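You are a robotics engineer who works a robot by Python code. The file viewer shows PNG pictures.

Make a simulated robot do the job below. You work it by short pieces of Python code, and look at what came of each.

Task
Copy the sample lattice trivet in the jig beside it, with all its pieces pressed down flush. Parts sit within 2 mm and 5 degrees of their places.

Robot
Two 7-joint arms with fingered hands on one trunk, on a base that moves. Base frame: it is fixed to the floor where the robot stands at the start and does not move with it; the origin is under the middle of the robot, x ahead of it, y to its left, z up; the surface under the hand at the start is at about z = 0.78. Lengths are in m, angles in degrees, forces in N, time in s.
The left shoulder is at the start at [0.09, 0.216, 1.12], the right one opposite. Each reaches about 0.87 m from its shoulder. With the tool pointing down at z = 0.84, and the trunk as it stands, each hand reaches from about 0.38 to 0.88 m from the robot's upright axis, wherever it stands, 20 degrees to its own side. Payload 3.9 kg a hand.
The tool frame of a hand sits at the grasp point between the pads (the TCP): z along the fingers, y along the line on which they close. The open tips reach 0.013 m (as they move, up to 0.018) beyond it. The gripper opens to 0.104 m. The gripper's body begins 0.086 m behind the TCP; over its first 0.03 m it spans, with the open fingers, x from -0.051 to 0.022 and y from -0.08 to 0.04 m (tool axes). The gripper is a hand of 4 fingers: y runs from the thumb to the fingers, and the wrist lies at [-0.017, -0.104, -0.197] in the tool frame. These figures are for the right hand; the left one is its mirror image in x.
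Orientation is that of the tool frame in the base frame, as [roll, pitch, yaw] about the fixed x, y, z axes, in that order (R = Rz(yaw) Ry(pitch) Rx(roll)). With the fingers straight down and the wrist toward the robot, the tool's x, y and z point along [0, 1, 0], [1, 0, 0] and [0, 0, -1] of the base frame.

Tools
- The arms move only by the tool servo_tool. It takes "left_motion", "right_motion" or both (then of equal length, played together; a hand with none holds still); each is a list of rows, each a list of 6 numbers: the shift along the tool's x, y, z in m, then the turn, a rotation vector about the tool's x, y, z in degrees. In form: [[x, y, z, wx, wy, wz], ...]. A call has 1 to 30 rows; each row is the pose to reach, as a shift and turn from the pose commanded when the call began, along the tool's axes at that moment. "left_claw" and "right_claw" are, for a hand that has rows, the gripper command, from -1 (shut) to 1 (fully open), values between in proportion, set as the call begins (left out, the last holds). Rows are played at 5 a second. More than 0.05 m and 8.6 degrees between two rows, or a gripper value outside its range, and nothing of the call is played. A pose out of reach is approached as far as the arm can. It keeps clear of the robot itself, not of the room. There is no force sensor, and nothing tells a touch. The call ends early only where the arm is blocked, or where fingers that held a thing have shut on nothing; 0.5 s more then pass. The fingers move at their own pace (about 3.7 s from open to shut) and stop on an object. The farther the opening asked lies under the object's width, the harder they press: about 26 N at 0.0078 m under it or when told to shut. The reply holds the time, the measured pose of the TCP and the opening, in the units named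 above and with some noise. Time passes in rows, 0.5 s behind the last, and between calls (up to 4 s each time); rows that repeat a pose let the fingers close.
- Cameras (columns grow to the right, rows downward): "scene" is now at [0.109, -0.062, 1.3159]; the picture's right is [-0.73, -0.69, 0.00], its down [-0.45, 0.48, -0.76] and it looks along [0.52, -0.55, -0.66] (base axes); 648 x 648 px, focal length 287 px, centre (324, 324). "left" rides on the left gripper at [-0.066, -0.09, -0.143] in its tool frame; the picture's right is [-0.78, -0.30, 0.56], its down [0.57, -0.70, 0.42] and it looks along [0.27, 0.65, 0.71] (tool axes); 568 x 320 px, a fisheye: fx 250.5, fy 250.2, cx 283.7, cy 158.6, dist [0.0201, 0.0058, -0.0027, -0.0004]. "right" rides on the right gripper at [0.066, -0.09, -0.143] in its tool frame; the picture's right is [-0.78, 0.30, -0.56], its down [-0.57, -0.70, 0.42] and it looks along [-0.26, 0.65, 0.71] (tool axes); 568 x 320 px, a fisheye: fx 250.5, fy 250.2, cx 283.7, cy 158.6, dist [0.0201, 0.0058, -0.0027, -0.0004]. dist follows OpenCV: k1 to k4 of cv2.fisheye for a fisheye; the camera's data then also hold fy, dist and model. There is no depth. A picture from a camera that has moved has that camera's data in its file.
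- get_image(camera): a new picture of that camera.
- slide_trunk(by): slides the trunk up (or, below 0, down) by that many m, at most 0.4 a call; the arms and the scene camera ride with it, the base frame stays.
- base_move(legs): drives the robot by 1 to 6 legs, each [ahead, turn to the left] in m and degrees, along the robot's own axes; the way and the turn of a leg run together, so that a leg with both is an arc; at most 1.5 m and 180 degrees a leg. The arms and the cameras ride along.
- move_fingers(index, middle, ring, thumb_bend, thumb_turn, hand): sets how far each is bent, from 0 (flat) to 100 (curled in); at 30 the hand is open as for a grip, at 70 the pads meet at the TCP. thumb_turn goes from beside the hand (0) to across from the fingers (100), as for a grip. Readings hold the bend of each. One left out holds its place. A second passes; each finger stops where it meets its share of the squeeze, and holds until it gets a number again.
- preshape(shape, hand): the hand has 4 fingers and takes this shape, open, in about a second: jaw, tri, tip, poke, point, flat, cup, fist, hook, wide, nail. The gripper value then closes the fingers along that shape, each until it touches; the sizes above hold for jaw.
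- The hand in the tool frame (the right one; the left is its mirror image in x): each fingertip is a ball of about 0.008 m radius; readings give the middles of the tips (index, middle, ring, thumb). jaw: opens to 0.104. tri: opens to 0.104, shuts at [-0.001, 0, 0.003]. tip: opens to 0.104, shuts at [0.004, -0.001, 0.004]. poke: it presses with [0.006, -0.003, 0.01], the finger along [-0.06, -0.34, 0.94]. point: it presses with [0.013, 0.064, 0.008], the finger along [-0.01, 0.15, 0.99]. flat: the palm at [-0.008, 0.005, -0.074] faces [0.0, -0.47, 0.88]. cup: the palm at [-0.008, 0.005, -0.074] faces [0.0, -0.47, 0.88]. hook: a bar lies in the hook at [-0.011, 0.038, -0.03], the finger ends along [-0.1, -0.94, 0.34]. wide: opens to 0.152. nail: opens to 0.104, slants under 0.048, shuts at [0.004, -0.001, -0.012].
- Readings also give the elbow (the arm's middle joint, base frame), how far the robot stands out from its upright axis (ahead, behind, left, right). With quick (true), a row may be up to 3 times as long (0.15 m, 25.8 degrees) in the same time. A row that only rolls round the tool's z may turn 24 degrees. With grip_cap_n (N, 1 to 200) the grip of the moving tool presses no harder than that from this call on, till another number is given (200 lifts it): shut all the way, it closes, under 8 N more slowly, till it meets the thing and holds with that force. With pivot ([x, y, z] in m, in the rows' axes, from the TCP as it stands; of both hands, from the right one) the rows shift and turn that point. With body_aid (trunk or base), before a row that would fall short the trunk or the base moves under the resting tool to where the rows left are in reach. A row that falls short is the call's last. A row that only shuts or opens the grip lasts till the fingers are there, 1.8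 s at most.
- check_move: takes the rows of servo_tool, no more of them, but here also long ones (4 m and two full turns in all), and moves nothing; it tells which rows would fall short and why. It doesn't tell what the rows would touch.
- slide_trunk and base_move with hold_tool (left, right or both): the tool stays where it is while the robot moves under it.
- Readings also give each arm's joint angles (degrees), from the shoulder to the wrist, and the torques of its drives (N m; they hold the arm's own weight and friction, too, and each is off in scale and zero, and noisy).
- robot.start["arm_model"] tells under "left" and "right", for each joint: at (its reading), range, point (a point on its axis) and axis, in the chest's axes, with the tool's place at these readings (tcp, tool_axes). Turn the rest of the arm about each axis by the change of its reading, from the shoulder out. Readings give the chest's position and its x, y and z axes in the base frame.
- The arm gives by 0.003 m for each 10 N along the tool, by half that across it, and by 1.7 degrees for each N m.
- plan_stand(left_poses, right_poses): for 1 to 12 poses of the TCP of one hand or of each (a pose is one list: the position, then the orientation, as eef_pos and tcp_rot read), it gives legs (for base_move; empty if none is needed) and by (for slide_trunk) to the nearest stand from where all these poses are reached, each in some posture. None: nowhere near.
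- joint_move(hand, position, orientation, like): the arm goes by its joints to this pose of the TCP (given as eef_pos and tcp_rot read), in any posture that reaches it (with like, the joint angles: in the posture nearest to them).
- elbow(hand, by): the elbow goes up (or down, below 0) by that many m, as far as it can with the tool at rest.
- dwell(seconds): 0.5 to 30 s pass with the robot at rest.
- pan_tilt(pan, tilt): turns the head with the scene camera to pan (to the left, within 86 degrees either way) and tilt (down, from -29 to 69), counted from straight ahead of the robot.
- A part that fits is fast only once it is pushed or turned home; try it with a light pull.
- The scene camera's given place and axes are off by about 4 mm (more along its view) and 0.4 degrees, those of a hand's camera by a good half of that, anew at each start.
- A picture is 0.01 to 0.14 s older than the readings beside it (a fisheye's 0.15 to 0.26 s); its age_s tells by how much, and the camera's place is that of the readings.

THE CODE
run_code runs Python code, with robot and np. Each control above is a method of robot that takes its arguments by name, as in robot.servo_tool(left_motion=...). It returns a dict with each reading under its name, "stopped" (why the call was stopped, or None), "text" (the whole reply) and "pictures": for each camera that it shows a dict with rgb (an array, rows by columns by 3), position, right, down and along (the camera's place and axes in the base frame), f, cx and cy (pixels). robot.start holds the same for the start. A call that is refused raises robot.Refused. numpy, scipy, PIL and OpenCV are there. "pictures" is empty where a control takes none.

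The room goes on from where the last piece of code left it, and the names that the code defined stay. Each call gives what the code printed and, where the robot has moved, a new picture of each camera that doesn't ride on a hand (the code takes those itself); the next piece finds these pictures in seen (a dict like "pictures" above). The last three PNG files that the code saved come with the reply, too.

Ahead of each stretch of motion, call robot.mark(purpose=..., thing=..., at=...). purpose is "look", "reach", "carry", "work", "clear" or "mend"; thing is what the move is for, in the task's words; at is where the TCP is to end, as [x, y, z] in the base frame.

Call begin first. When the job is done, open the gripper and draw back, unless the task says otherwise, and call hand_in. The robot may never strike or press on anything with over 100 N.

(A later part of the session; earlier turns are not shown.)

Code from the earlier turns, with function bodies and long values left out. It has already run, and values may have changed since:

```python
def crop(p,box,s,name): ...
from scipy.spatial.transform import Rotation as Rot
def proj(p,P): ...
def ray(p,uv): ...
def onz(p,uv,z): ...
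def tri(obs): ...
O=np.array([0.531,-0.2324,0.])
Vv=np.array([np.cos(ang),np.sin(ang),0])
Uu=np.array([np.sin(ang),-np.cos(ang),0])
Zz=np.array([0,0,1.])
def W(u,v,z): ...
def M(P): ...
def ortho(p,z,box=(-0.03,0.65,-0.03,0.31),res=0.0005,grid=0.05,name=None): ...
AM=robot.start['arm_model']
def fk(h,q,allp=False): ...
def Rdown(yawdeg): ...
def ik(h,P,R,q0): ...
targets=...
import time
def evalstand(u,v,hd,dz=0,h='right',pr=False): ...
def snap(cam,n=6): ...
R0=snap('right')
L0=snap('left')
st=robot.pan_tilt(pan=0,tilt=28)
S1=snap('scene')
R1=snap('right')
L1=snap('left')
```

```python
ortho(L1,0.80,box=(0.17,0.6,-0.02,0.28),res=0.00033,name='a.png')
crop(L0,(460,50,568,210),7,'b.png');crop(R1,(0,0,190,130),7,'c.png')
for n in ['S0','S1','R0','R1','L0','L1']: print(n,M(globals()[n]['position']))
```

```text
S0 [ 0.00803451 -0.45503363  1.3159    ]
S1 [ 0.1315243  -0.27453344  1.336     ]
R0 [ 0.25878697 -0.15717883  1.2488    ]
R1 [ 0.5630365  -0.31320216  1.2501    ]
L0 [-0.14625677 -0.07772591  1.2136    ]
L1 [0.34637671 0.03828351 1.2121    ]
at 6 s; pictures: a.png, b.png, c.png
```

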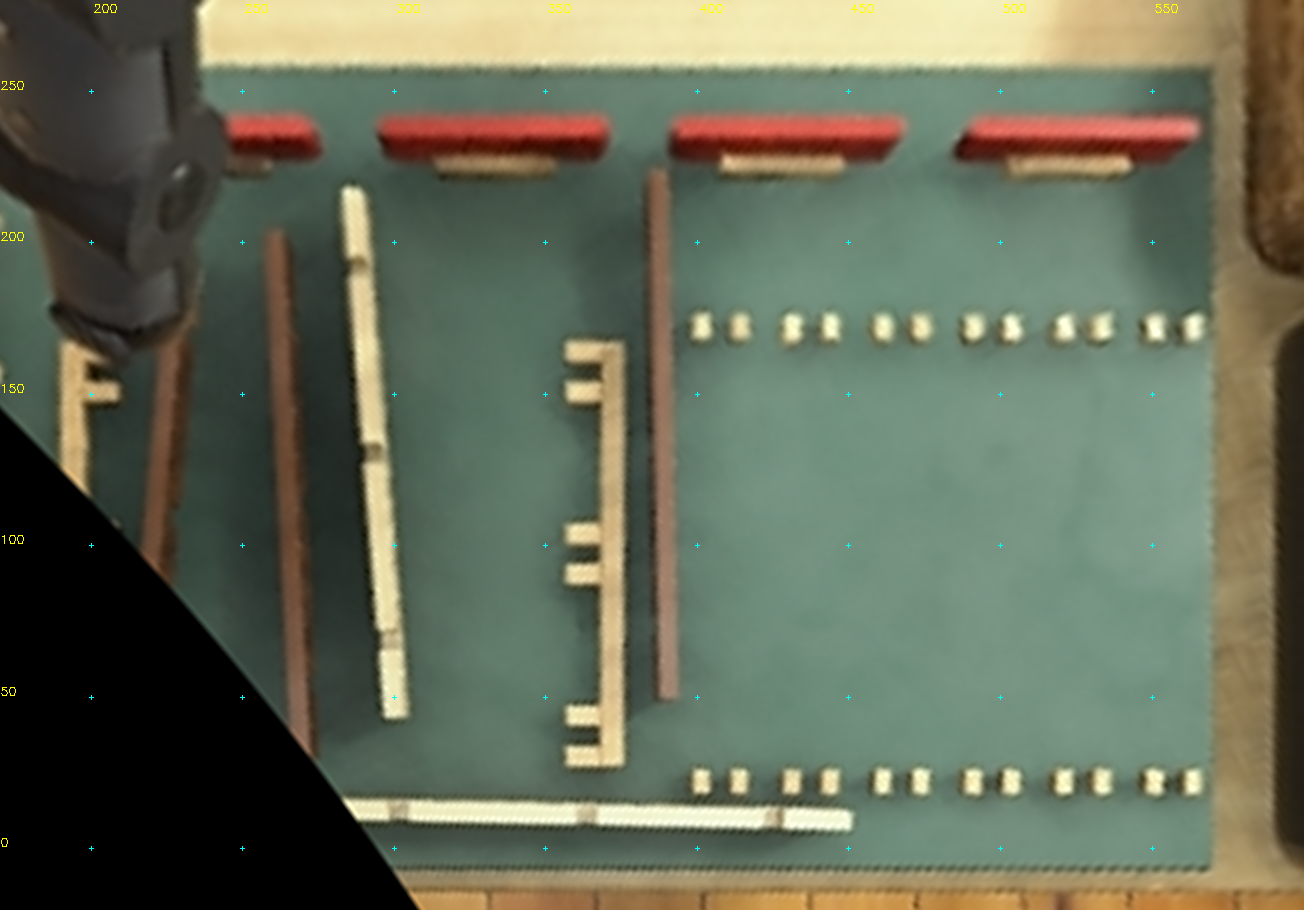

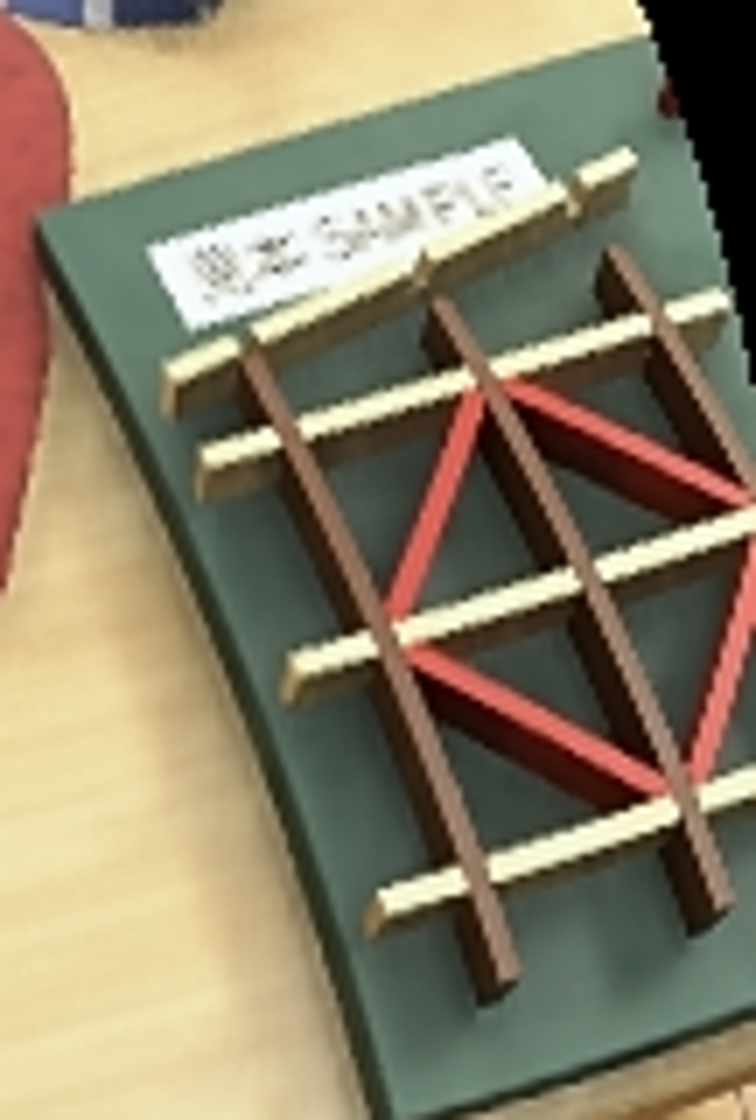

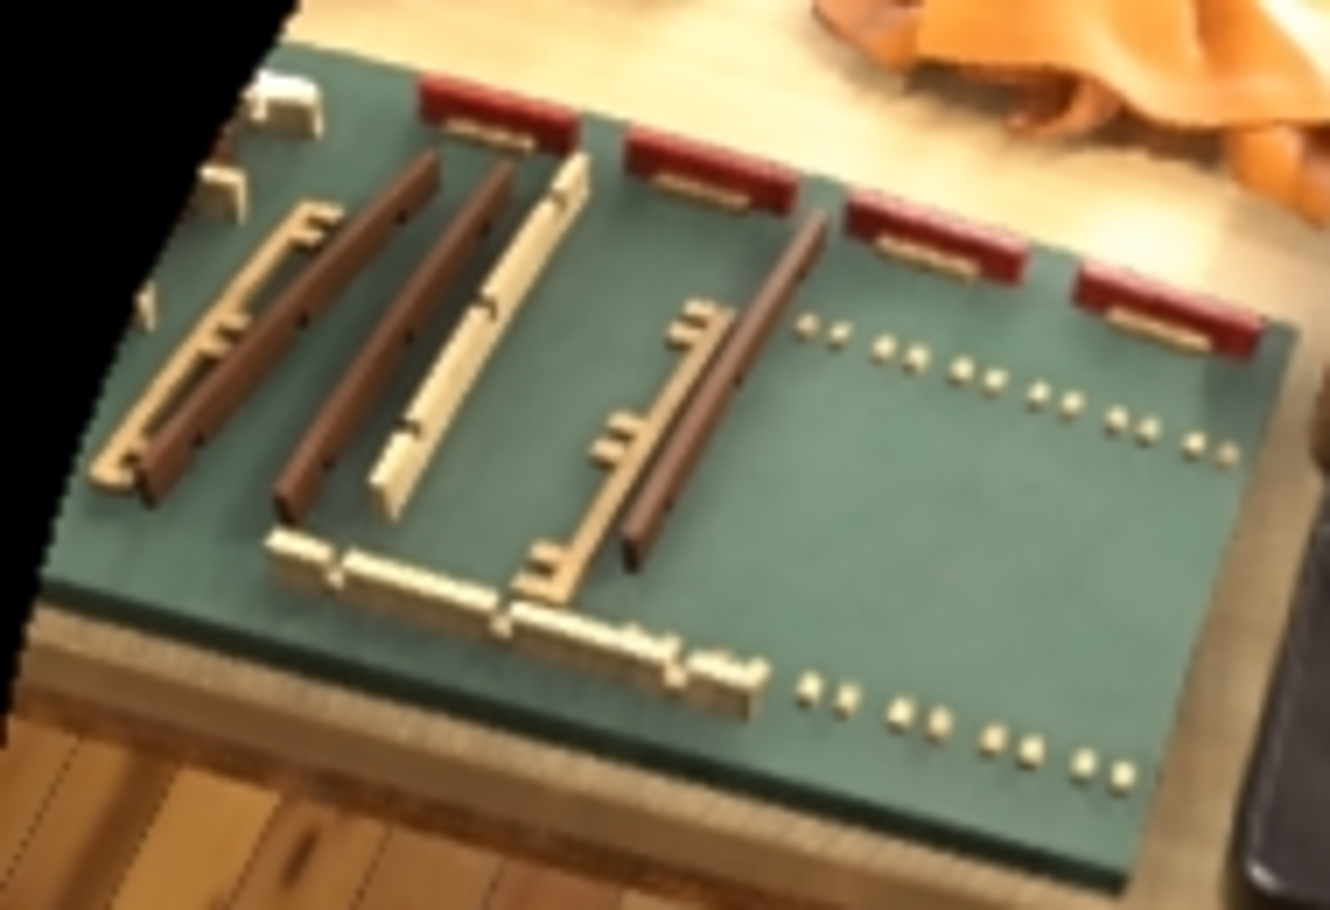

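```python
import os; print(os.cpu_count())
src=r'''
import numpy as np,cv2,copy
from PIL import Image
from scipy.spatial.transform import Rotation as Rot
from scipy import ndimage as ndi, sparse
RM=np.array([Uu,Vv,Zz])   # base -> mat axes
def Mm(P): return RM@(np.asarray(P)-O)*1000
def Wm(p): return O+RM.T@np.asarray(p,float)/1000
def eul(r): return Rot.from_euler('xyz',r,degrees=True).as_matrix()
def rv(r): return Rot.from_rotvec(np.radians(r)).as_matrix()
def prism(poly,z0,z1):
    p=np.array(poly,float);n=len(p);V=np.empty((2*n,3));V[:n,:2]=p;V[n:,:2]=p;V[:n,2]=z0;V[n:,2]=z1;return V
def box(x0,x1,y0,y1,z0,z1):
    x0,x1=min(x0,x1),max(x0,x1);y0,y1=min(y0,y1),max(y0,y1)
    return prism([(x0,y0),(x1,y0),(x1,y1),(x0,y1)],z0,z1)
def barparts(P,kind):
    L,w,H,pi,nw,nd=P['bar']
    if kind=='R':
        l,c,wr=P['red'];l/=2;h=wr/2
        return [prism([(-l,-h+c),(-l+c,-h),(l-c,-h),(l,-h+c),(l,h-c),(l-c,h),(-l+c,h),(-l,h-c)],0,H)]
    xs=[-L/2,-pi-nw/2,-pi+nw/2,-nw/2,nw/2,pi-nw/2,pi+nw/2,L/2]
    a,b=((0,H-nd),(H-nd,H)) if kind=='L' else ((H-nd,H),(0,H-nd))
    return [box(-L/2,L/2,-w/2,w/2,*a)]+[box(xs[2*i],xs[2*i+1],-w/2,w/2,*b) for i in range(4)]
def place(parts,pose):
    R=eul(pose[3:]);return [V@R.T+pose[:3] for V in parts]
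def statics(P):
    out=[];J=np.r_[P['jig'][:3],0,0,P['jig'][3]];pi=P['bar'][3]
    def add(n,parts): out.extend((n,V) for V in parts)
    m=P['mat'];add('mat',[box(m[0],m[1],m[2],m[3],-m[4],0)])
    xi,wt,tl,tw,gap,hc,ye=P['comb']
    for s in (-1,1):
        add('comb%d'%s,[box(s*xi,s*(xi+wt),-ye,ye,0,hc)]+[box(s*xi,s*(xi-tl),k*pi+t*gap/2,k*pi+t*(gap/2+tw),0,hc) for k in (-1,0,1) for t in (-1,1)])
    u0,du,v0,dv,pw,pl,pg,ph=P['pegs']
    add('pegs',[box(u0+i*du+t*pg/2,u0+i*du+t*(pg/2+pw),v0+s*dv-pl/2,v0+s*dv+pl/2,0,ph) for i in range(6) for t in (-1,1) for s in (-1,1)])
    u0,du,v0,hl,hg,hw,hh=P['hold']
    add('hold',[box(u0+i*du-hl/2,u0+i*du+hl/2,v0+t*hg/2,v0+t*(hg/2+hw),0,hh) for i in range(4) for t in (-1,1)])
    m=P['label'];add('label',[box(m[0],m[1],m[2],m[3],0,0.4)])
    su,sv,sz=P['sample']
    for k in (-1,0,1):
        add('sL%d'%k,place(barparts(P,'L'),np.array([su,sv+k*pi,sz,0,0,0])))
        add('sD%d'%k,place(barparts(P,'D'),np.array([su+k*pi,sv,sz,0,0,90])))
    for a in (-1,1):
        for b in (-1,1): add('sR%d%d'%(a,b),place(barparts(P,'R'),np.array([su+a*pi/2,sv+b*pi/2,sz,0,0,-45*a*b])))
    R=eul(J[3:])
    return [(n,V@R.T+J[:3]) for n,V in out]
STK=['jig','bar','red','mat','comb','pegs','hold','label','sample']
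_sc={}
def geom(P,objs):
    key=np.concatenate([P[k] for k in STK]).tobytes()
    if key not in _sc:
        if len(_sc)>300:_sc.clear()
        _sc[key]=statics(P)
    out=list(_sc[key])
    for n in objs: out+=[(n,V) for V in place(barparts(P,n[0]),P[n])]
    return out
class View:
    def __init__(s,name,cam,p,objs,mask=None):
        s.name=name;s.cam=cam;s.p=p;s.objs=list(objs);s.img=p['fl'];s.h,s.w=s.img.shape[:2]
        s.C0=Mm(p['position']);R=RM@np.array([p['right'],p['down'],p['along']]).T
        u,_,vt=np.linalg.svd(R);s.R0=u@vt
        s.mask=np.ones((s.h,s.w),bool) if mask is None else mask
        P.setdefault('v_'+name,np.zeros(6))
    def pose(s,P):
        e=P['c_'+s.cam];d=P['v_'+s.name]
        C=s.C0+s.R0@e[:3];R=s.R0@rv(e[3:6]);piv=s.C0+s.R0@np.array([0,35,177.])*(s.cam!='scene');Rd=rv(d[3:])
        return piv+Rd@(C-piv)+d[:3],Rd@R
    def proj(s,X,P):
        C,R=s.pose(P);d=(X-C)@R;x,y,z=d[...,0],d[...,1],d[...,2];p=s.p
        if s.cam!='scene':
            r=np.hypot(x,y);th=np.arctan2(r,z);k=p['dist'];t2=np.minimum(th,1.5)**2
            q=th*(1+t2*(k[0]+t2*(k[1]+t2*(k[2]+t2*k[3]))))/np.maximum(r,1e-9)
            return np.stack([p['f']*x*q+p['cx']-.5,p['fy']*y*q+p['cy']-.5],-1)
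        return np.stack([p['f']*x/z+p['cx']-.5,p['f']*y/z+p['cy']-.5],-1)
SS=3;_rays={}
def camrays(v):
    if v.cam not in _rays:
        p=v.p;U,V=np.meshgrid((np.arange(v.w*SS)+.5)/SS,(np.arange(v.h*SS)+.5)/SS)
        x=(U-p['cx'])/p['f'];y=(V-p['cy'])/p.get('fy',p['f'])
        if v.cam!='scene':
            td=np.hypot(x,y)+1e-12;th=td;k=p['dist']
            for i in range(8): th=td/(1+k[0]*th**2+k[1]*th**4+k[2]*th**6+k[3]*th**8)
            d=np.stack([x/td*np.sin(th),y/td*np.sin(th),np.cos(th)],-1)
        else:
            d=np.stack([x,y,np.ones_like(x)],-1);d/=np.linalg.norm(d,axis=-1,keepdims=True)
        _rays[v.cam]=d.astype(np.float32)
    return _rays[v.cam]
def edges_of(n):
    return np.array([(i,(i+1)%n) for i in range(n)]+[(n+i,n+(i+1)%n) for i in range(n)]+[(i,n+i) for i in range(n)])
def planes(V):
    n=len(V)//2;c=V.mean(0);T=np.array([(0,1,2),(n,n+1,n+2)]+[(i,(i+1)%n,n+i) for i in range(n)])
    N=np.cross(V[T[:,1]]-V[T[:,0]],V[T[:,2]]-V[T[:,0]]);N/=np.linalg.norm(N,axis=1,keepdims=True)+1e-12
    N*=np.sign(((V[T[:,0]]-c)*N).sum(1))[:,None];return N,(N*V[T[:,0]]).sum(1)
def render(v,P):
    G=geom(P,v.objs);C,R=v.pose(P);rays=camrays(v)
    Z=np.full(rays.shape[:2],1e9,np.float32);I=np.zeros(rays.shape[:2],np.int32);ids={}
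    for n,V in G:
        E=edges_of(len(V)//2);t=np.linspace(0,1,9)[:,None,None]
        uv=v.proj(V[E[:,0]]*t+V[E[:,1]]*(1-t),P).reshape(-1,2)
        x0,y0=np.maximum((uv.min(0)-2)*SS,0).astype(int);x1,y1=np.minimum((uv.max(0)+3)*SS,[v.w*SS,v.h*SS]).astype(int)
        if x1<=x0 or y1<=y0: continue
        N,d=planes(V);r=rays[y0:y1,x0:x1];sh=r.shape[:2]
        den=(N@R).astype(np.float32)@r.reshape(-1,3).T;num=(d-N@C).astype(np.float32)
        tin=np.zeros(den.shape[1],np.float32);tout=np.full_like(tin,1e8);fi=np.zeros(len(tin),np.int32)
        for k in range(len(N)):
            with np.errstate(all='ignore'): t=num[k]/den[k]
            if num[k]<0:
                t[t<0]=1e9;m=t>tin;np.copyto(tin,t,where=m);np.copyto(fi,ids.setdefault((n,)+tuple(np.round(N[k]*20+.01).astype(int)),len(ids)+1),where=m)
            else:
                t[t<0]=1e8;np.minimum(tout,t,out=tout)
        tin=tin.reshape(sh);m=(tin<tout.reshape(sh))&(tin<Z[y0:y1,x0:x1])
        np.copyto(Z[y0:y1,x0:x1],tin,where=m);np.copyto(I[y0:y1,x0:x1],fi.reshape(sh),where=m)
    return G,I,Z,ids
BL={'scene':0.5,'left':0.5,'right':0.8};GAM={'scene':1.0,'left':1.0,'right':1.0}
def synth(v,I,ids,bl=None,gam=None):
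    bl=bl or BL[v.cam];gam=gam or GAM[v.cam]
    img=(v.img/255)**gam;sl=ndi.find_objects(I+1);L=[];mk=v.mask.astype(np.float32)
    for k,s in enumerate(sl):
        if s is None: continue
        y0=max(s[0].start//SS-3,0);y1=min(s[0].stop//SS+4,v.h);x0=max(s[1].start//SS-3,0);x1=min(s[1].stop//SS+4,v.w)
        a=cv2.resize(cv2.GaussianBlur((I[y0*SS:y1*SS,x0*SS:x1*SS]==k).astype(np.float32),(0,0),bl*SS),(x1-x0,y1-y0),interpolation=cv2.INTER_AREA)
        s=(slice(y0,y1),slice(x0,x1));w=a**6*mk[s]+1e-9*a+1e-20
        L.append([s,a,w,(img[s]*w[...,None]).sum((0,1))/w.sum()])
    def comp():
        out=np.zeros_like(img)
        for s,a,w,c in L: out[s]+=a[...,None]*c
        return out
    for it in range(3):
        res=img-comp()
        for l in L:
            s,a,w,c=l
            if it<2: l[3]=np.clip(c+(res[s]*w[...,None]).sum((0,1))/w.sum(),0,1.1)
            else:
                w=cv2.erode(w,np.ones((3,3)))+0.02*w
                l[3]=c+cv2.GaussianBlur(res[s]*w[...,None],(0,0),4)/(cv2.GaussianBlur(w,(0,0),4)[...,None]+0.01)
    return (np.clip(comp(),0,1)**(1/gam)*255).astype(np.float32)
def samp(img,xy):
    sh=xy.shape[:-1];xy=xy.reshape(sh[0],-1,2).astype(np.float32)
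    return cv2.remap(img,xy[...,0],xy[...,1],cv2.INTER_CUBIC).reshape(sh+(3,))
def measure(v,P,rng=2.0):
    G,I,Z,ids=render(v,P);v.syn=syn=synth(v,I,ids);C,R=v.pose(P)
    AV=np.concatenate([V for n,V in G]);A=[];B=[];T=[];NM=[];o=0;puv=v.proj(AV,P)
    for n,V in G:
        for a,b in edges_of(len(V)//2)+o:
            l=np.linalg.norm(puv[a]-puv[b]);k=int(min(l,900)/(5 if n=='mat' else 1.5))
            if k<1: continue
            A+=[a]*k;B+=[b]*k;T+=list((np.arange(k)+.5)/k);NM+=[n]*k
        o+=len(V)
    A=np.array(A);B=np.array(B);T=np.array(T)[:,None];NM=np.array(NM)
    X=AV[A]*(1-T)+AV[B]*T;uv=v.proj(X,P);tg=v.proj(X+(AV[B]-AV[A])*1e-3,P)-uv;tg/=np.linalg.norm(tg,axis=1,keepdims=True)+1e-12
    nr=np.stack([-tg[:,1],tg[:,0]],1)
    ok=(uv[:,0]>5)&(uv[:,0]<v.w-6)&(uv[:,1]>5)&(uv[:,1]<v.h-6)
    A,B,T,NM,X,uv,nr=[q[ok] for q in (A,B,T,NM,X,uv,nr)]
    def at(im,xy): q=((xy+.5)*SS).astype(int);return im[q[:,1],q[:,0]]
    dist=np.linalg.norm(X-C,axis=1);tol=dist/250*1.5
    z1=at(Z,uv+.4*nr);z2=at(Z,uv-.4*nr)
    ok=(at(I,uv+.4*nr)!=at(I,uv-.4*nr))&(np.minimum(abs(z1-dist),abs(z2-dist))<tol)&(np.minimum(z1,z2)>dist-3*tol)
    v.vis=uv[ok]
    mk=cv2.erode(v.mask.astype(np.uint8),np.ones((5,5)))>0
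    ok&=mk[np.round(uv[:,1]).astype(int),np.round(uv[:,0]).astype(int)]
    A,B,T,NM,X,uv,nr=[q[ok] for q in (A,B,T,NM,X,uv,nr)]
    h=0.25;nw=int((2+rng/2)/h);ns=int(rng/h)
    s1=np.arange(-nw-2,nw+3)*h;s2=np.arange(-nw-ns-2,nw+ns+3)*h
    a=samp(syn,uv[:,None]+s1[None,:,None]*nr[:,None]);b=samp(v.img,uv[:,None]+s2[None,:,None]*nr[:,None])
    a=a[:,4:]-a[:,:-4];b=b[:,4:]-b[:,:-4];w=np.exp(-.5*(np.arange(-nw,nw+1)/(nw*.55))**2)[None,:,None].astype(np.float32)
    na=np.sqrt((a*a*w).sum((1,2)))+1e-6;sc=[];NB=[]
    for k in range(2*ns+1):
        bb=b[:,k:k+2*nw+1];nb=np.sqrt((bb*bb*w).sum((1,2)))+1e-6;dot=(a*bb*w).sum((1,2))
        sc.append(0.7*dot/na/nb+0.3*2*dot/(na**2+nb**2))
    sc=np.array(sc).T;k=np.clip(sc.argmax(1),1,2*ns-1);i=np.arange(len(k))
    y0,y1,y2=sc[i,k-1],sc[i,k],sc[i,k+1];d=(k-ns+np.clip(.5*(y0-y2)/(y0-2*y1+y2-1e-9),-1,1))*h
    con=np.linalg.norm(a[:,nw],axis=1)
    ok=(y1>0.8)&(y1>=y0)&(y1>=y2)&(con>10)
    wt=np.clip(con/50,0,1)*np.clip((y1-0.75)/0.2,0,1)
    v.nall={n:(NM==n).sum() for n in set(NM)}
    v.m=dict(A=A[ok],B=B[ok],T=T[ok],NM=NM[ok],uv=(uv+d[:,None]*nr)[ok],nr=nr[ok],w=wt[ok],d=d[ok])
def resid(v,P):
    m=v.m;AV=np.concatenate([V for n,V in geom(P,v.objs)])
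    return ((v.proj(AV[m['A']]*(1-m['T'])+AV[m['B']]*m['T'],P)-m['uv'])*m['nr']).sum(1)
def solve(views,free,sig=0.3,extra=None):
    # free: name -> (prior mean, prior sigma) ; sigma 0 = fixed
    idx=[(k,i) for k,(m,s) in free.items() for i in range(len(P[k])) if np.broadcast_to(s,P[k].shape)[i]>0]
    mu=np.array([free[k][0][i] for k,i in idx]);sg=np.array([np.broadcast_to(free[k][1],P[k].shape)[i] for k,i in idx],float)
    x0=np.array([P[k][i] for k,i in idx]);r0=[resid(v,P) for v in views];J=[np.zeros((len(r),len(idx)),np.float32) for r in r0]
    e0=extra(P) if extra else np.zeros(0);Je=np.zeros((len(e0),len(idx)))
    for j,(k,i) in enumerate(idx):
        old=P[k][i];P[k][i]+=0.01
        for n,v in enumerate(views):
            if k in STK or k in v.objs or k=='c_'+v.cam or k=='v_'+v.name: J[n][:,j]=(resid(v,P)-r0[n])/0.01
        if extra: Je[:,j]=(extra(P)-e0)/0.01
        P[k][i]=old
    r0=np.concatenate(r0);J=np.concatenate(J).astype(float);w0=np.concatenate([v.m['w']*getattr(v,'wt',1.) for v in views]);dx=np.zeros(len(idx))
    for it in range(12):
        r=r0+J@dx;c=sig*(4 if it<2 else 2 if it<4 else 1);w=w0/(1+(r/c)**2)/0.7**2
        H=J.T@(J*w[:,None])+np.diag(1/sg**2)+Je.T@Je;dx=np.linalg.solve(H,-J.T@(w*r0)-(x0-mu)/sg**2-Je.T@e0)
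    sd=np.sqrt(np.diag(np.linalg.inv(H)))
    for j,(k,i) in enumerate(idx): P[k][i]+=dx[j];SD.setdefault(k,np.zeros(len(P[k])))[i]=sd[j]
    return np.median(abs(r0)),np.median(abs(r0+J@dx)),len(r0)
def fit(views,free,rngs=(3,2,1.5),extra=None,pr=False):
    for g in rngs:
        for v in views: measure(v,P,g)
        o=solve(views,free,sig=0.15*g+0.05,extra=extra)
        if pr: print(np.round(o,3))
    return o
def show(v,name,box=None,s=None,mode='ov',pts=None):
    measure(v,P,1.5)
    if box is None: box=(0,0,v.w,v.h)
    x0,y0,x1,y1=box;s=s or max(1,int(min(1400/(x1-x0)/(2 if mode!='ov' else 1),1000/(y1-y0))))
    up=lambda im:np.clip(cv2.resize(im[y0:y1,x0:x1],None,fx=s,fy=s,interpolation=cv2.INTER_CUBIC),0,255).astype(np.uint8)
    im=up(v.img)
    if mode=='syn': im=np.hstack([im,up(v.syn)])
    else:
        for q in v.vis:
            x,y=int((q[0]+.5-x0)*s),int((q[1]+.5-y0)*s)
            if 0<=x<im.shape[1] and 0<=y<im.shape[0]: im[y:y+1+(s>4),x:x+1+(s>4)]=(0,255,255)
        if pts is not None:
            for q in v.proj(np.array(pts),P): cv2.drawMarker(im,(int((q[0]+.5-x0)*s),int((q[1]+.5-y0)*s)),(255,0,255),cv2.MARKER_CROSS,9,1)
        if mode=='both': im=np.hstack([up(v.img),im])
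    Image.fromarray(im).save(name)
def polymask(polys,w=568,h=320,sc=0.5):
    m=np.ones((h,w),np.uint8)
    for p in polys: cv2.fillPoly(m,[np.round(np.array(p)*sc).astype(np.int32)],0)
    if w==568:
        U,V=np.meshgrid(np.arange(w),np.arange(h));m[np.hypot(U-283.2,V-158.1)>283]=0
    return m>0
def pp(*ks):
    for k in ks: print(k,np.round(P[k],2),'+-',np.round(SD.get(k,0),2))
'''
open('vis.py','w').write(src);SD={};P={}
exec(src)
np.set_printoptions(suppress=True,linewidth=170,precision=3)
P.update({k:np.array(v,float) for k,v in dict(jig=[288,98.5,800,0],bar=[170,6,18,60,7,9],red=[75,2.4,6],mat=[-289,291,-105,162,12],comb=[85.5,7,12,6,7,6,69.5],
 pegs=[125,30,0,75,5,6,7.5,6],hold=[-44,95,135,40,7,4,5],label=[-263,-133,108,142],sample=[-199,0,0],
 D1=[230,111.5,800,0,0,84.3],D2=[273,115.7,800,0,0,92.3],L2=[300,130,800,0,0,94],D3=[393.5,134,800,0,0,90.5],L3=[367.5,13,800,0,0,-1.3],L1=[91,198.5,800,0,0,8.2],
 R1=[244,234,800,0,0,0],R2=[339,234,800,0,0,0],R3=[434,234,800,0,0,0],R4=[529,234,800,0,0,0],c_scene=[0]*6,c_left=[0]*6,c_right=[0]*6).items()})
OBJ=['D1','D2','D3','L1','L2','L3','R1','R2','R3','R4']
hp=[(560,290),(620,232),(720,192),(810,228),(975,335),(1060,285),(1136,285),(1136,640),(880,640),(880,580),(770,460),(680,535),(620,555),(570,595),(490,612),(475,570),(515,505),(550,495),(575,435),(605,420),(625,370),(645,345),(605,340),(600,315)]
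mRopen=polymask([hp]);mLopen=polymask([[(1140-x,y+3) for x,y in hp]])
mS0=polymask([[(330,150),(648,0),(648,648),(200,648),(520,330),(420,260),(330,250)]],648,648,1)
VW={n:View(n,c,globals()[n],OBJ,m) for n,c,m in [('S0','scene',mS0),('S1','scene',None),('R0','right',mRopen),('R1','right',mRopen),('L0','left',mLopen),('L1','left',mLopen)]}
P['v_L0'][0]=7;P['v_L1'][0]=8;P['v_S0'][0]=-2;P['v_S1'][0]=-2
t=time.time()
for n,v in VW.items():
    print(n,fit([v],{'v_'+n:(np.zeros(6),[5,5,5,.5,.5,.5])},rngs=(4,3,2)),P['v_'+n],time.time()-t)
show(VW['S1'],'a.png',(150,370,470,600));show(VW['L1'],'b.png',(280,100,540,320));show(VW['R1'],'c.png',(0,0,190,130))
```

```text
2
S0 (np.float64(0.11845596879015365), np.float64(0.1162342749326715), 2173) [ 1.027  0.877  0.92  -0.075  0.066  0.17 ] 1.264448881149292
S1 (np.float64(0.18581566210207986), np.float64(0.1858853461673115), 3432) [ 1.43  -2.593 -1.227  0.177  0.063  0.308] 2.208752155303955
R0 (np.float64(0.1349928192469338), np.float64(0.13486206443323967), 2310) [ 1.953 -1.504  0.698  0.043  0.274 -0.129] 3.4134373664855957
R1 (np.float64(0.3382440841992763), np.float64(0.30000759729054016), 844) [-2.44  -4.333  4.915  0.316 -0.31  -0.262] 3.926116466522217
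L0 (np.float64(0.11542047556526286), np.float64(0.11561807726010195), 1210) [ 5.866 -5.08   2.707  0.666  0.044  0.244] 4.721332550048828
L1 (np.float64(0.19511365701274855), np.float64(0.19373140605666284), 1798) [ 4.432  1.539  6.198 -0.026 -0.25  -0.23 ] 5.322895526885986
at 6 s; pictures: a.png, b.png, c.png
```

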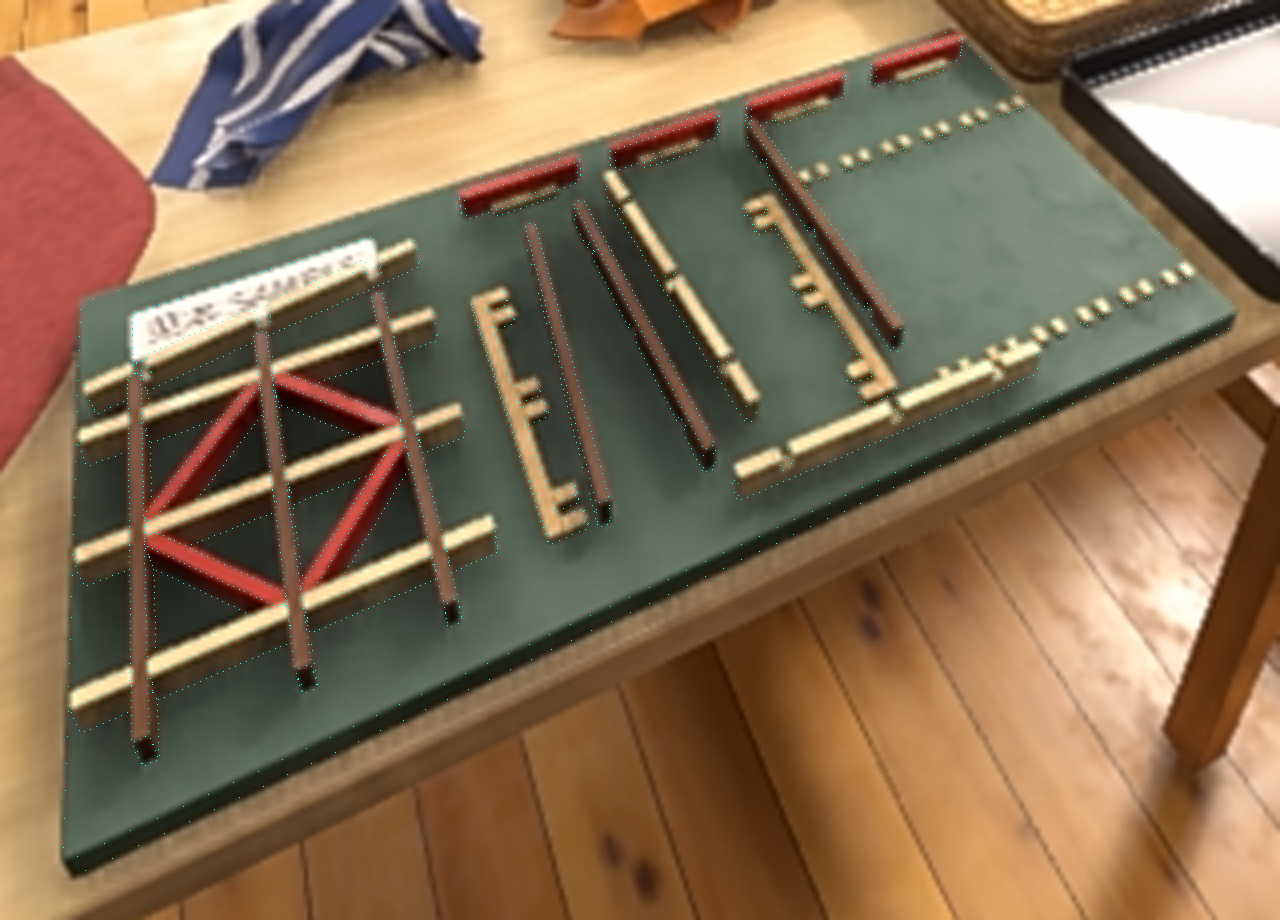

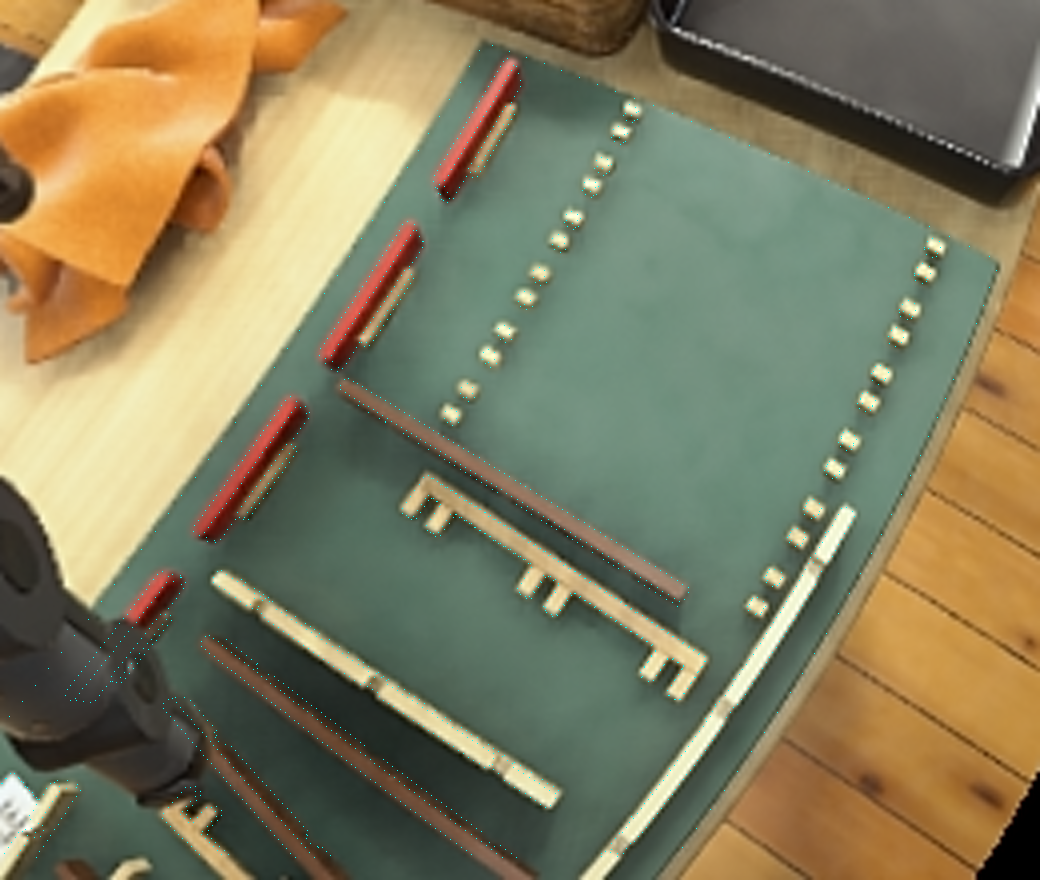

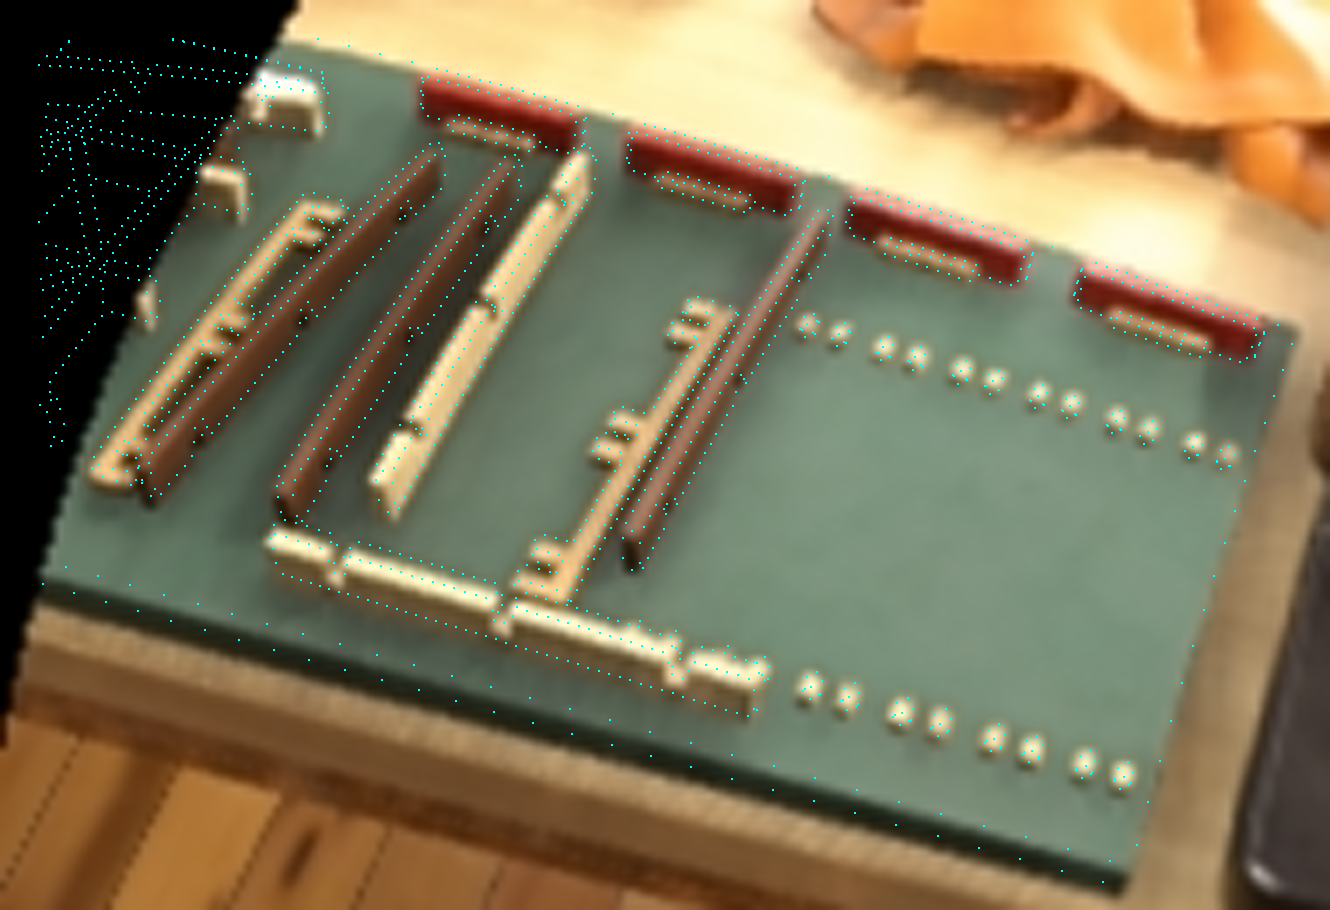

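```python
src2=r'''
def toolread(st,h): return Mm(st[h+'_eef_pos']),RM@eul(st[h+'_tcp_rot'])
def orth(R): u,_,vt=np.linalg.svd(R);return u@vt
def JT(P): return P['jig'][:3],eul([0,0,P['jig'][3]])
def tool(s,P):
    d=P['v_'+s.name];return s.T0+d[:3],rv(d[3:])@s.Rt0
def vpose(s,P):
    e=P['c_'+s.cam];d=P['v_'+s.name]
    if s.cam=='scene': return s.C0+s.R0@e[:3]+d[:3],rv(d[3:])@s.R0@rv(e[3:6])
    T,R=tool(s,P);c,Rc=MOUNT[s.cam]
    return T+R@(c+e[:3]),R@Rc@rv(e[3:6])
View.pose=vpose
def toolJ(s,P=P):
    T,R=tool(s,P);j,Rj=JT(P);return Rj.T@(T-j),Rj.T@R
class OL(list): ref=None
def geom(P,objs):
    key=np.concatenate([P[k] for k in STK]).tobytes()
    if key not in _sc:
        if len(_sc)>300:_sc.clear()
        _sc[key]=statics(P)
    out=list(_sc[key]);j=JT(P)
    for n in objs:
        T,R=tool(objs.ref,P) if 'h' in n else j
        out+=[(n,V@R.T+T) for V in place(barparts(P,n[0]),P[n])]
    return out
'''
exec(src2)
MOUNT={}
for h,ns in [('right',['R0','R1']),('left',['L0','L1'])]:
    cs=[];Rs=[]
    for n,s_ in zip(ns,[robot.start,st]):
        v=VW[n];v.T0,v.Rt0=toolread(s_,h);cs.append(v.Rt0.T@(v.C0-v.T0));Rs.append(v.Rt0.T@v.R0)
    print(cs,Rot.from_matrix(Rs[0].T@Rs[1]).as_rotvec(degrees=True))
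    MOUNT[h]=(np.array([66. if h=='right' else -66,-90,-143]),orth(sum(Rs)))
for n in OBJ: P[n][:3]-=P['jig'][:3]
P0=copy.deepcopy(P)
def freeall(views,objs,dims=True):
    f={'jig':(P0['jig'],[10,10,10,3])}
    if dims:
        for k in STK[1:]: f[k]=(P0[k],2.)
        f['sample']=(P0['sample'],[3,3,0])
    for n in objs: f[n]=(P[n].copy(),[5,5,0,0,0,3])
    for v in views:
        f['v_'+v.name]=(np.zeros(6),[.5,.5,.5,.08,.08,.08]);f['c_'+v.cam]=(np.zeros(6),[4,4,6,.4,.4,.4] if v.cam=='scene' else [2.2,2.2,2.2,.25,.25,.25])
    return f
vs=list(VW.values())
fit(vs,freeall(vs,OBJ),rngs=(3,3,2,2,1.5),pr=True)
for n in ['S1','R0','L1']:
    v=VW[n];G,I,Z,ids=render(v,P);m=(cv2.erode((I[1::3,1::3]>0).astype(np.uint8),np.ones((5,5)))>0)&v.mask
    for gam in (1,1.5,2.2): print(n,gam,[round(float(np.abs(synth(v,I,ids,bl,gam)-v.img)[m].mean()),2) for bl in (0.15,.3,.45,.6,.75,.9)])
pp(*P.keys())
```

```text
[array([  65.457,  -90.086, -142.   ]), array([  65.829,  -91.496, -143.541])] [ 0.195  0.098 -0.085]
[array([ -66.1,  -90.8, -143.5]), array([ -66.045,  -90.87 , -141.9  ])] [0.003 0.048 0.153]
[    0.242     0.099 11864.   ]
[    0.088     0.078 12473.   ]
[    0.083     0.08  12543.   ]
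[    0.081     0.08  12601.   ]
[    0.083     0.081 12640.   ]
S1 1 [5.8, 5.43, 5.29, 5.45, 5.89, 6.56]
S1 1.5 [5.64, 5.2, 5.06, 5.38, 6.1, 6.99]
S1 2.2 [5.7, 5.32, 5.47, 6.22, 7.26, 8.41]
R0 1 [5.92, 5.36, 4.87, 4.6, 4.66, 5.11]
R0 1.5 [5.82, 5.23, 4.72, 4.5, 4.76, 5.44]
R0 2.2 [5.81, 5.23, 4.85, 5.0, 5.68, 6.63]
L1 1 [4.53, 4.47, 4.58, 4.86, 5.25, 5.71]
L1 1.5 [4.63, 4.6, 4.75, 5.08, 5.54, 6.06]
L1 2.2 [4.86, 4.91, 5.19, 5.64, 6.2, 6.83]
jig [283.71  97.6  797.85  -0.14] +- [1.3  1.34 1.75 0.11]
bar [169.78   6.41  17.23  59.9    5.92   8.83] +- [0.39 0.05 0.12 0.12 0.19 0.34]
red [74.99  2.58  6.42] +- [0.37 0.22 0.1 ]
mat [-291.39  290.48 -104.79  163.07   15.89] +- [0.58 0.67 0.27 0.42 0.3 ]
comb [85.13  7.75 11.35  6.92  6.36  5.32 69.94] +- [0.18 0.11 0.17 0.18 0.25 0.2  0.31]
pegs [124.68  29.91  -0.02  74.88   5.36   7.77   7.19   5.76] +- [0.28 0.08 0.18 0.18 0.16 0.19 0.22 0.25]
hold [-44.74  94.81 134.54  40.11   7.23   4.98   5.85] +- [0.53 0.38 0.95 0.68 1.8  0.23 0.3 ]
label [-265.05 -134.59  109.26  140.14] +- [0.56 0.48 0.43 0.35]
sample [-199.79    0.27    0.  ] +- [0.38 0.16 0.  ]
D1 [-58.05  13.06   0.     0.     0.    84.9 ] +- [0.16 0.45 0.   0.   0.   0.12]
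D2 [-15.73  17.46   0.     0.     0.    93.04] +- [0.1  0.44 0.   0.   0.   0.09]
L2 [11.46 30.6   0.    0.    0.   94.77] +- [0.09 0.27 0.   0.   0.   0.08]
D3 [104.65  36.73   0.     0.     0.    91.19] +- [0.22 0.5  0.   0.   0.   0.1 ]
L3 [ 80.13 -84.95   0.     0.     0.    -1.14] +- [0.24 0.22 0.   0.   0.   0.09]
L1 [-198.8    98.3     0.      0.      0.      8.04] +- [0.43 0.27 0.   0.   0.   0.13]
R1 [-45.13 135.25   0.     0.     0.    -0.18] +- [0.28 0.36 0.   0.   0.   0.45]
R2 [ 50.02 135.27   0.     0.     0.     0.08] +- [0.3  0.33 0.   0.   0.   0.36]
R3 [144.8  135.33   0.     0.     0.     0.15] +- [0.44 0.35 0.   0.   0.   0.4 ]
R4 [238.73 135.3    0.     0.     0.    -0.18] +- [0.6  0.37 0.   0.   0.   0.41]
c_scene [-2.42  0.49 -1.5  -0.24 -0.24 -0.08] +- [1.07 1.31 1.1  0.07 0.11 0.09]
c_left [ 0.28 -0.75 -1.63  0.06  0.08  0.02] +- [1.28 1.31 1.45 0.1  0.11 0.1 ]
c_right [ 0.59 -0.07  0.48 -0.04 -0.42  0.39] +- [1.02 1.04 1.44 0.09 0.09 0.09]
v_S0 [ 0.1   0.24  0.22 -0.01 -0.01 -0.02] +- [0.46 0.45 0.44 0.06 0.06 0.06]
v_S1 [-0.12 -0.19 -0.27 -0.    0.01  0.03] +- [0.45 0.45 0.44 0.06 0.06 0.06]
v_R0 [ 0.13  0.17 -0.21 -0.02 -0.03 -0.07] +- [0.45 0.45 0.45 0.07 0.06 0.06]
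v_R1 [-0.24 -0.01  0.19  0.04  0.06  0.06] +- [0.46 0.45 0.46 0.06 0.07 0.06]
v_L0 [-0.12 -0.29 -0.13 -0.    0.01  0.02] +- [0.45 0.45 0.45 0.07 0.07 0.06]
v_L1 [ 0.27  0.08  0.22 -0.01 -0.02 -0.03] +- [0.45 0.46 0.45 0.07 0.07 0.06]
at 6 s; pictures: none, as the robot has not moved
```

```python
BL.update(scene=0.38,right=0.55,left=0.3);GAM.update(scene=1.8,right=1.8,left=1.5)
fit(vs,freeall(vs,OBJ),rngs=(2,1.5,1.5),pr=True);pp('jig','bar','red','comb','pegs','hold','c_right','c_left')
def J2B(p,R=np.eye(3)):
    j,Rj=JT(P);return Wm(j+Rj@np.asarray(p,float)),RM.T@Rj@R
def B2J(p): j,Rj=JT(P);return Rj.T@(Mm(p)-j)
def ikJ(h,p,R,q0=None):
    Pb,Rb=J2B(p,R);Rc=np.array(st['chest axes']).T
    return ik(h,Rc.T@(Pb-st['chest position']),Rc.T@Rb,np.array(st[h+'_joint angles'] if q0 is None else q0,float))
sph=np.array([[0,0,0,20],[-35,60,0,15],[-12,30,-40,40],[-12,10,-85,45],[0,-40,-50,25],[-12,-35,-115,50],[-17,-70,-155,45],[-17,-104,-197,60],[66,-90,-143,30]],float)
sphL=np.vstack([sph*[-1,1,1,1],[[0,60,0,25],[0,-60,0,15]]])
RS=[]
for x,y,a in [(-169,102,8),(-100,80,4),(-45,135,0),(30,60,0),(-30,-30,-45),(30,30,-45),(-30,30,45),(-55,43,85),(0,30,90)]:
    for z in (15,80): RS.append(np.c_[sph[:,:3]@Rdown(a).T+[x,y,z],sph[:,3]])
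RS=np.vstack(RS);rs=np.random.default_rng(0);cands=[];mk=cv2.erode(mLopen.astype(np.uint8),np.ones((15,15)),borderValue=0)>0
cor=np.array([[x,y,0] for x in(-95,95) for y in (-95,95)],float)
for i in range(60000):
    C=rs.uniform([-400,30,150],[-130,260,330]);R=Rdown(rs.uniform(-140,-40))@rv(np.r_[rs.uniform(-35,35,2),0])
    T=C-R@MOUNT['left'][0];S=sphL[:,:3]@R.T+T
    if (S[:,2]-sphL[:,3]).min()<90 or np.linalg.norm(S[7]-[-375,-345,320])>610: continue
    if (np.linalg.norm(S[:,None]-RS[None,:,:3],axis=2)-sphL[:,3:]-RS[:,3]).min()<55: continue
    Rc=R@MOUNT['left'][1];uv=proj(dict(L1,position=C,right=Rc[:,0],down=Rc[:,1],along=Rc[:,2]),cor).astype(int)
    if (uv<0).any() or (uv>=[568,320]).any() or not mk[uv[:,1],uv[:,0]].all(): continue
    cands.append((np.linalg.norm(C),C,T,R,uv.mean(0)))
cands.sort(key=lambda c:c[0]);print(len(cands))
for i,c in enumerate(cands[:16]):
    q,e,mg=ikJ('left',c[2],c[3]);print(i,round(c[0]),c[1].round(),c[2].round(),Rot.from_matrix(c[3]).as_euler('xyz',degrees=True).round(),c[4],q.round(),round(e,1),round(mg))
```

```text
[    0.075     0.068 12690.   ]
[    0.068     0.067 12706.   ]
[    0.067     0.067 12692.   ]
jig [283.66  97.59 797.6   -0.14] +- [1.3  1.34 1.75 0.11]
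bar [169.7    6.24  17.79  59.89   6.04   9.  ] +- [0.38 0.05 0.11 0.12 0.19 0.33]
red [75.35  2.53  6.25] +- [0.38 0.22 0.1 ]
comb [85.21  7.49 11.3   6.65  6.66  5.79 69.76] +- [0.18 0.11 0.17 0.17 0.24 0.19 0.3 ]
pegs [124.69  29.91  -0.04  74.88   5.3    7.66   7.27   6.09] +- [0.28 0.08 0.17 0.18 0.16 0.18 0.22 0.24]
hold [-44.78  94.83 134.7   39.89   7.15   5.25   5.7 ] +- [0.48 0.35 0.95 0.63 1.8  0.23 0.28]
c_right [ 0.72 -0.13  0.41 -0.04 -0.41  0.39] +- [1.01 1.03 1.44 0.09 0.09 0.09]
c_left [ 0.26 -0.73 -1.7   0.05  0.08  0.03] +- [1.28 1.3  1.45 0.1  0.11 0.1 ]
0
at 6 s; pictures: none, as the robot has not moved
```

```python
cor=np.array([[x*a,y*b,0] for x in(-1,1) for y in (-1,1) for a,b in [(85,60),(60,85)]],float)
mk=cv2.erode(mLopen.astype(np.uint8),np.ones((9,9)),borderValue=0)>0
Rc_=np.array(st['chest axes']).T;shL=B2J(Rc_@fk('left',st['left_joint angles'],True)[2][1]+st['chest position']);print(shL)
cnt=np.zeros(3);cands=[]
for i in range(150000):
    C=rs.uniform([-450,-30,170],[-100,260,400]);R=Rdown(rs.uniform(-140,-40))@rv(np.r_[rs.uniform(-35,35,2),0])
    T=C-R@MOUNT['left'][0];S=sphL[:,:3]@R.T+T
    if (S[:,2]-sphL[:,3]).min()<80 or np.linalg.norm(S[7]-shL)>610: continue
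    cnt[0]+=1
    if (np.linalg.norm(S[:,None]-RS[None,:,:3],axis=2)-sphL[:,3:]-RS[:,3]).min()<50: continue
    cnt[1]+=1
    Rc=R@MOUNT['left'][1];uv=proj(dict(L1,position=C,right=Rc[:,0],down=Rc[:,1],along=Rc[:,2]),cor).astype(int)
    if (uv<0).any() or (uv>=[568,320]).any() or not mk[uv[:,1],uv[:,0]].all(): continue
    cands.append((np.linalg.norm(C),C,T,R,uv.mean(0)))
cands.sort(key=lambda c:c[0]);print(cnt,len(cands))
for i,c in enumerate(cands[:20]):
    q,e,mg=ikJ('left',c[2],c[3]);print(i,round(c[0]),c[1].round(),c[2].round(),Rot.from_matrix(c[3]).as_euler('xyz',degrees=True).round(),c[4],q.round(),round(e,1),round(mg))
```

```text
[-369.669 -331.484  322.496]
[87090.  1321.     0.] 2
0 574 [-425.  -21.  385.] [-338. -132.  270.] [-142.  -29.  -59.] [450.5 282. ] [ 85. 135. -76. 129. -37. 102. -18.] 0.0 12
1 608 [-448.  197.  361.] [-468.  178.  182.] [-149.   30.   38.] [57.125 94.25 ] [ 126.   46. -147.  136. -118.   59. -172.] 439.6 0
at 6 s; pictures: none, as the robot has not moved
```

```python
def RJ(a): return Rdown(a+90)
RS=[]
for x,y,a in [(-169,102,8),(-100,80,4),(-45,135,0),(30,60,0),(-30,-30,-45),(30,30,-45),(-30,30,45),(-55,43,85),(0,30,90)]:
    for z in (15,70): RS.append(np.c_[sph[:,:3]@RJ(a).T+[x,y,z],sph[:,3]])
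RS=np.vstack(RS);cnt=np.zeros(3);cands=[]
for i in range(150000):
    C=rs.uniform([-400,30,170],[-100,260,360]);R=RJ(rs.uniform(-140,-30))@rv(np.r_[rs.uniform(-35,35,2),0])
    T=C-R@MOUNT['left'][0];S=sphL[:,:3]@R.T+T
    if (S[:,2]-sphL[:,3]).min()<80 or np.linalg.norm(S[7]-shL)>610: continue
    if (np.linalg.norm(S[:,None]-RS[None,:,:3],axis=2)-sphL[:,3:]-RS[:,3]).min()<55: continue
    Rc=R@MOUNT['left'][1];uv=proj(dict(L1,position=C,right=Rc[:,0],down=Rc[:,1],along=Rc[:,2]),cor).astype(int)
    if (uv<0).any() or (uv>=[568,320]).any() or not mk[uv[:,1],uv[:,0]].all(): continue
    cands.append((np.linalg.norm(C),C,T,R,uv.mean(0)))
cands.sort(key=lambda c:c[0]);print(len(cands))
for i,c in enumerate(cands[:20]):
    q,e,mg=ikJ('left',c[2],c[3]);print(i,round(c[0]),c[1].round(),c[2].round(),Rot.from_matrix(c[3]).as_euler('xyz',degrees=True).round(),c[4],q.round(),round(e,1),round(mg))
print(B2J(st['left_eef_pos']),B2J(st['right_eef_pos']))
```

```text
2017
0 409 [-190.  177.  316.] [-166.  248.  150.] [-165.    3.  112.] [472.25  66.5 ] [  87.   69.  -83.   81.  -90.   59. -172.] 150.8 0
1 412 [-315.  162.  211.] [-183.  250.  122.] [159. -10.  92.] [453.875  50.625] [ 108.   60. -138.   59. -155.  -54. -106.] 0.0 9
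2 415 [-196.  171.  323.] [-184.  240.  156.] [-165.    6.  125.] [490.625  96.   ] [  76.   69.  -66.   76.  -90.   68. -172.] 108.5 0
3 420 [-294.  190.  232.] [-162.  262.  130.] [160.  -2.  91.] [467.625  80.375] [ 102.   50. -137.   41. -154.  -65.  -94.] 0.0 10
4 420 [-216.  189.  307.] [-201.  246.  136.] [-165.   12.  132.] [501.25 114.  ] [  67.   68.  -56.   71.  -90.   71. -172.] 96.6 0
5 421 [-327.  186.  189.] [-167.  258.  142.] [146. -17.  86.] [463.625  65.625] [  98.   59. -128.   47. -147.  -67. -120.] 0.0 17
6 421 [-330.  184.  186.] [-169.  256.  140.] [146. -16.  86.] [465.25   71.375] [  97.   59. -128.   47. -147.  -68. -119.] 0.0 17
7 422 [-290.  189.  241.] [-194.  269.  110.] [173.   1.  99.] [463.     46.375] [ 106.   48. -144.   44. -161.  -60.  -83.] 0.0 3
8 423 [-259.  188.  276.] [-141.  251.  154.] [164.   9.  97.] [476.375 130.25 ] [ 105.   46. -139.   39. -156.  -67.  -77.] 0.0 8
9 425 [-294.  144.  270.] [-178.  234.  164.] [160.   1. 103.] [485.5  114.75] [ 117.   62. -142.   66. -158.  -49.  -86.] 0.0 5
10 425 [-289.  161.  267.] [-212.  245.  126.] [178.   1. 103.] [453.125  45.75 ] [ 115.   77. -133.   97.  -90.   14. -172.] 168.1 0
11 426 [-309.  181.  229.] [-180.  250.  123.] [160.   3.  94.] [461.25   92.125] [ 103.   54. -137.   46. -154.  -65.  -92.] 0.0 10
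12 426 [-292.  125.  284.] [-260.  206.  125.] [-176.   13.  138.] [506.    110.125] [  43.   79.  -35.   86.  -90.   62. -172.] 64.3 0
13 426 [-311.  189.  222.] [-178.  264.  124.] [161.  -7.  89.] [450.875  56.625] [ 103.   52. -137.   44. -155.  -64. -101.] 0.0 9
14 427 [-187.  157.  350.] [-36. 209. 265.] [163. -17.  72.] [493.875 132.25 ] [ 121.   42. -138.   47. -155.  -66. -100.] 0.0 9
15 427 [-313.  167.  239.] [-204.  256.  124.] [164.   2. 103.] [480.5   75.75] [ 110.   58. -141.   57. -158.  -53.  -87.] 0.0 6
16 428 [-241.  175.  307.] [-193.  245.  147.] [-174.   10.  117.] [480.875  96.625] [  71.   74.  -63.   84.  -90.   58. -172.] 139.7 0
17 428 [-278.  174.  275.] [-184.  244.  137.] [174.   4.  98.] [450.    77.25] [ 111.   77. -126.   98.  -90.   13. -172.] 189.5 0
18 428 [-292.  141.  280.] [-255.  217.  120.] [-175.   11.  129.] [489.875  83.125] [  53.   80.  -48.   87.  -90.   59. -172.] 100.3 0
19 429 [-301.   92.  291.] [-141.  173.  263.] [147. -30.  86.] [495.375 117.375] [ 130.   79. -136.   87. -156.  -45. -123.] 0.0 8
[ 39.605  50.745 272.6  ] [ 377.769 -353.82   308.8  ]
at 6 s; pictures: none, as the robot has not moved
```

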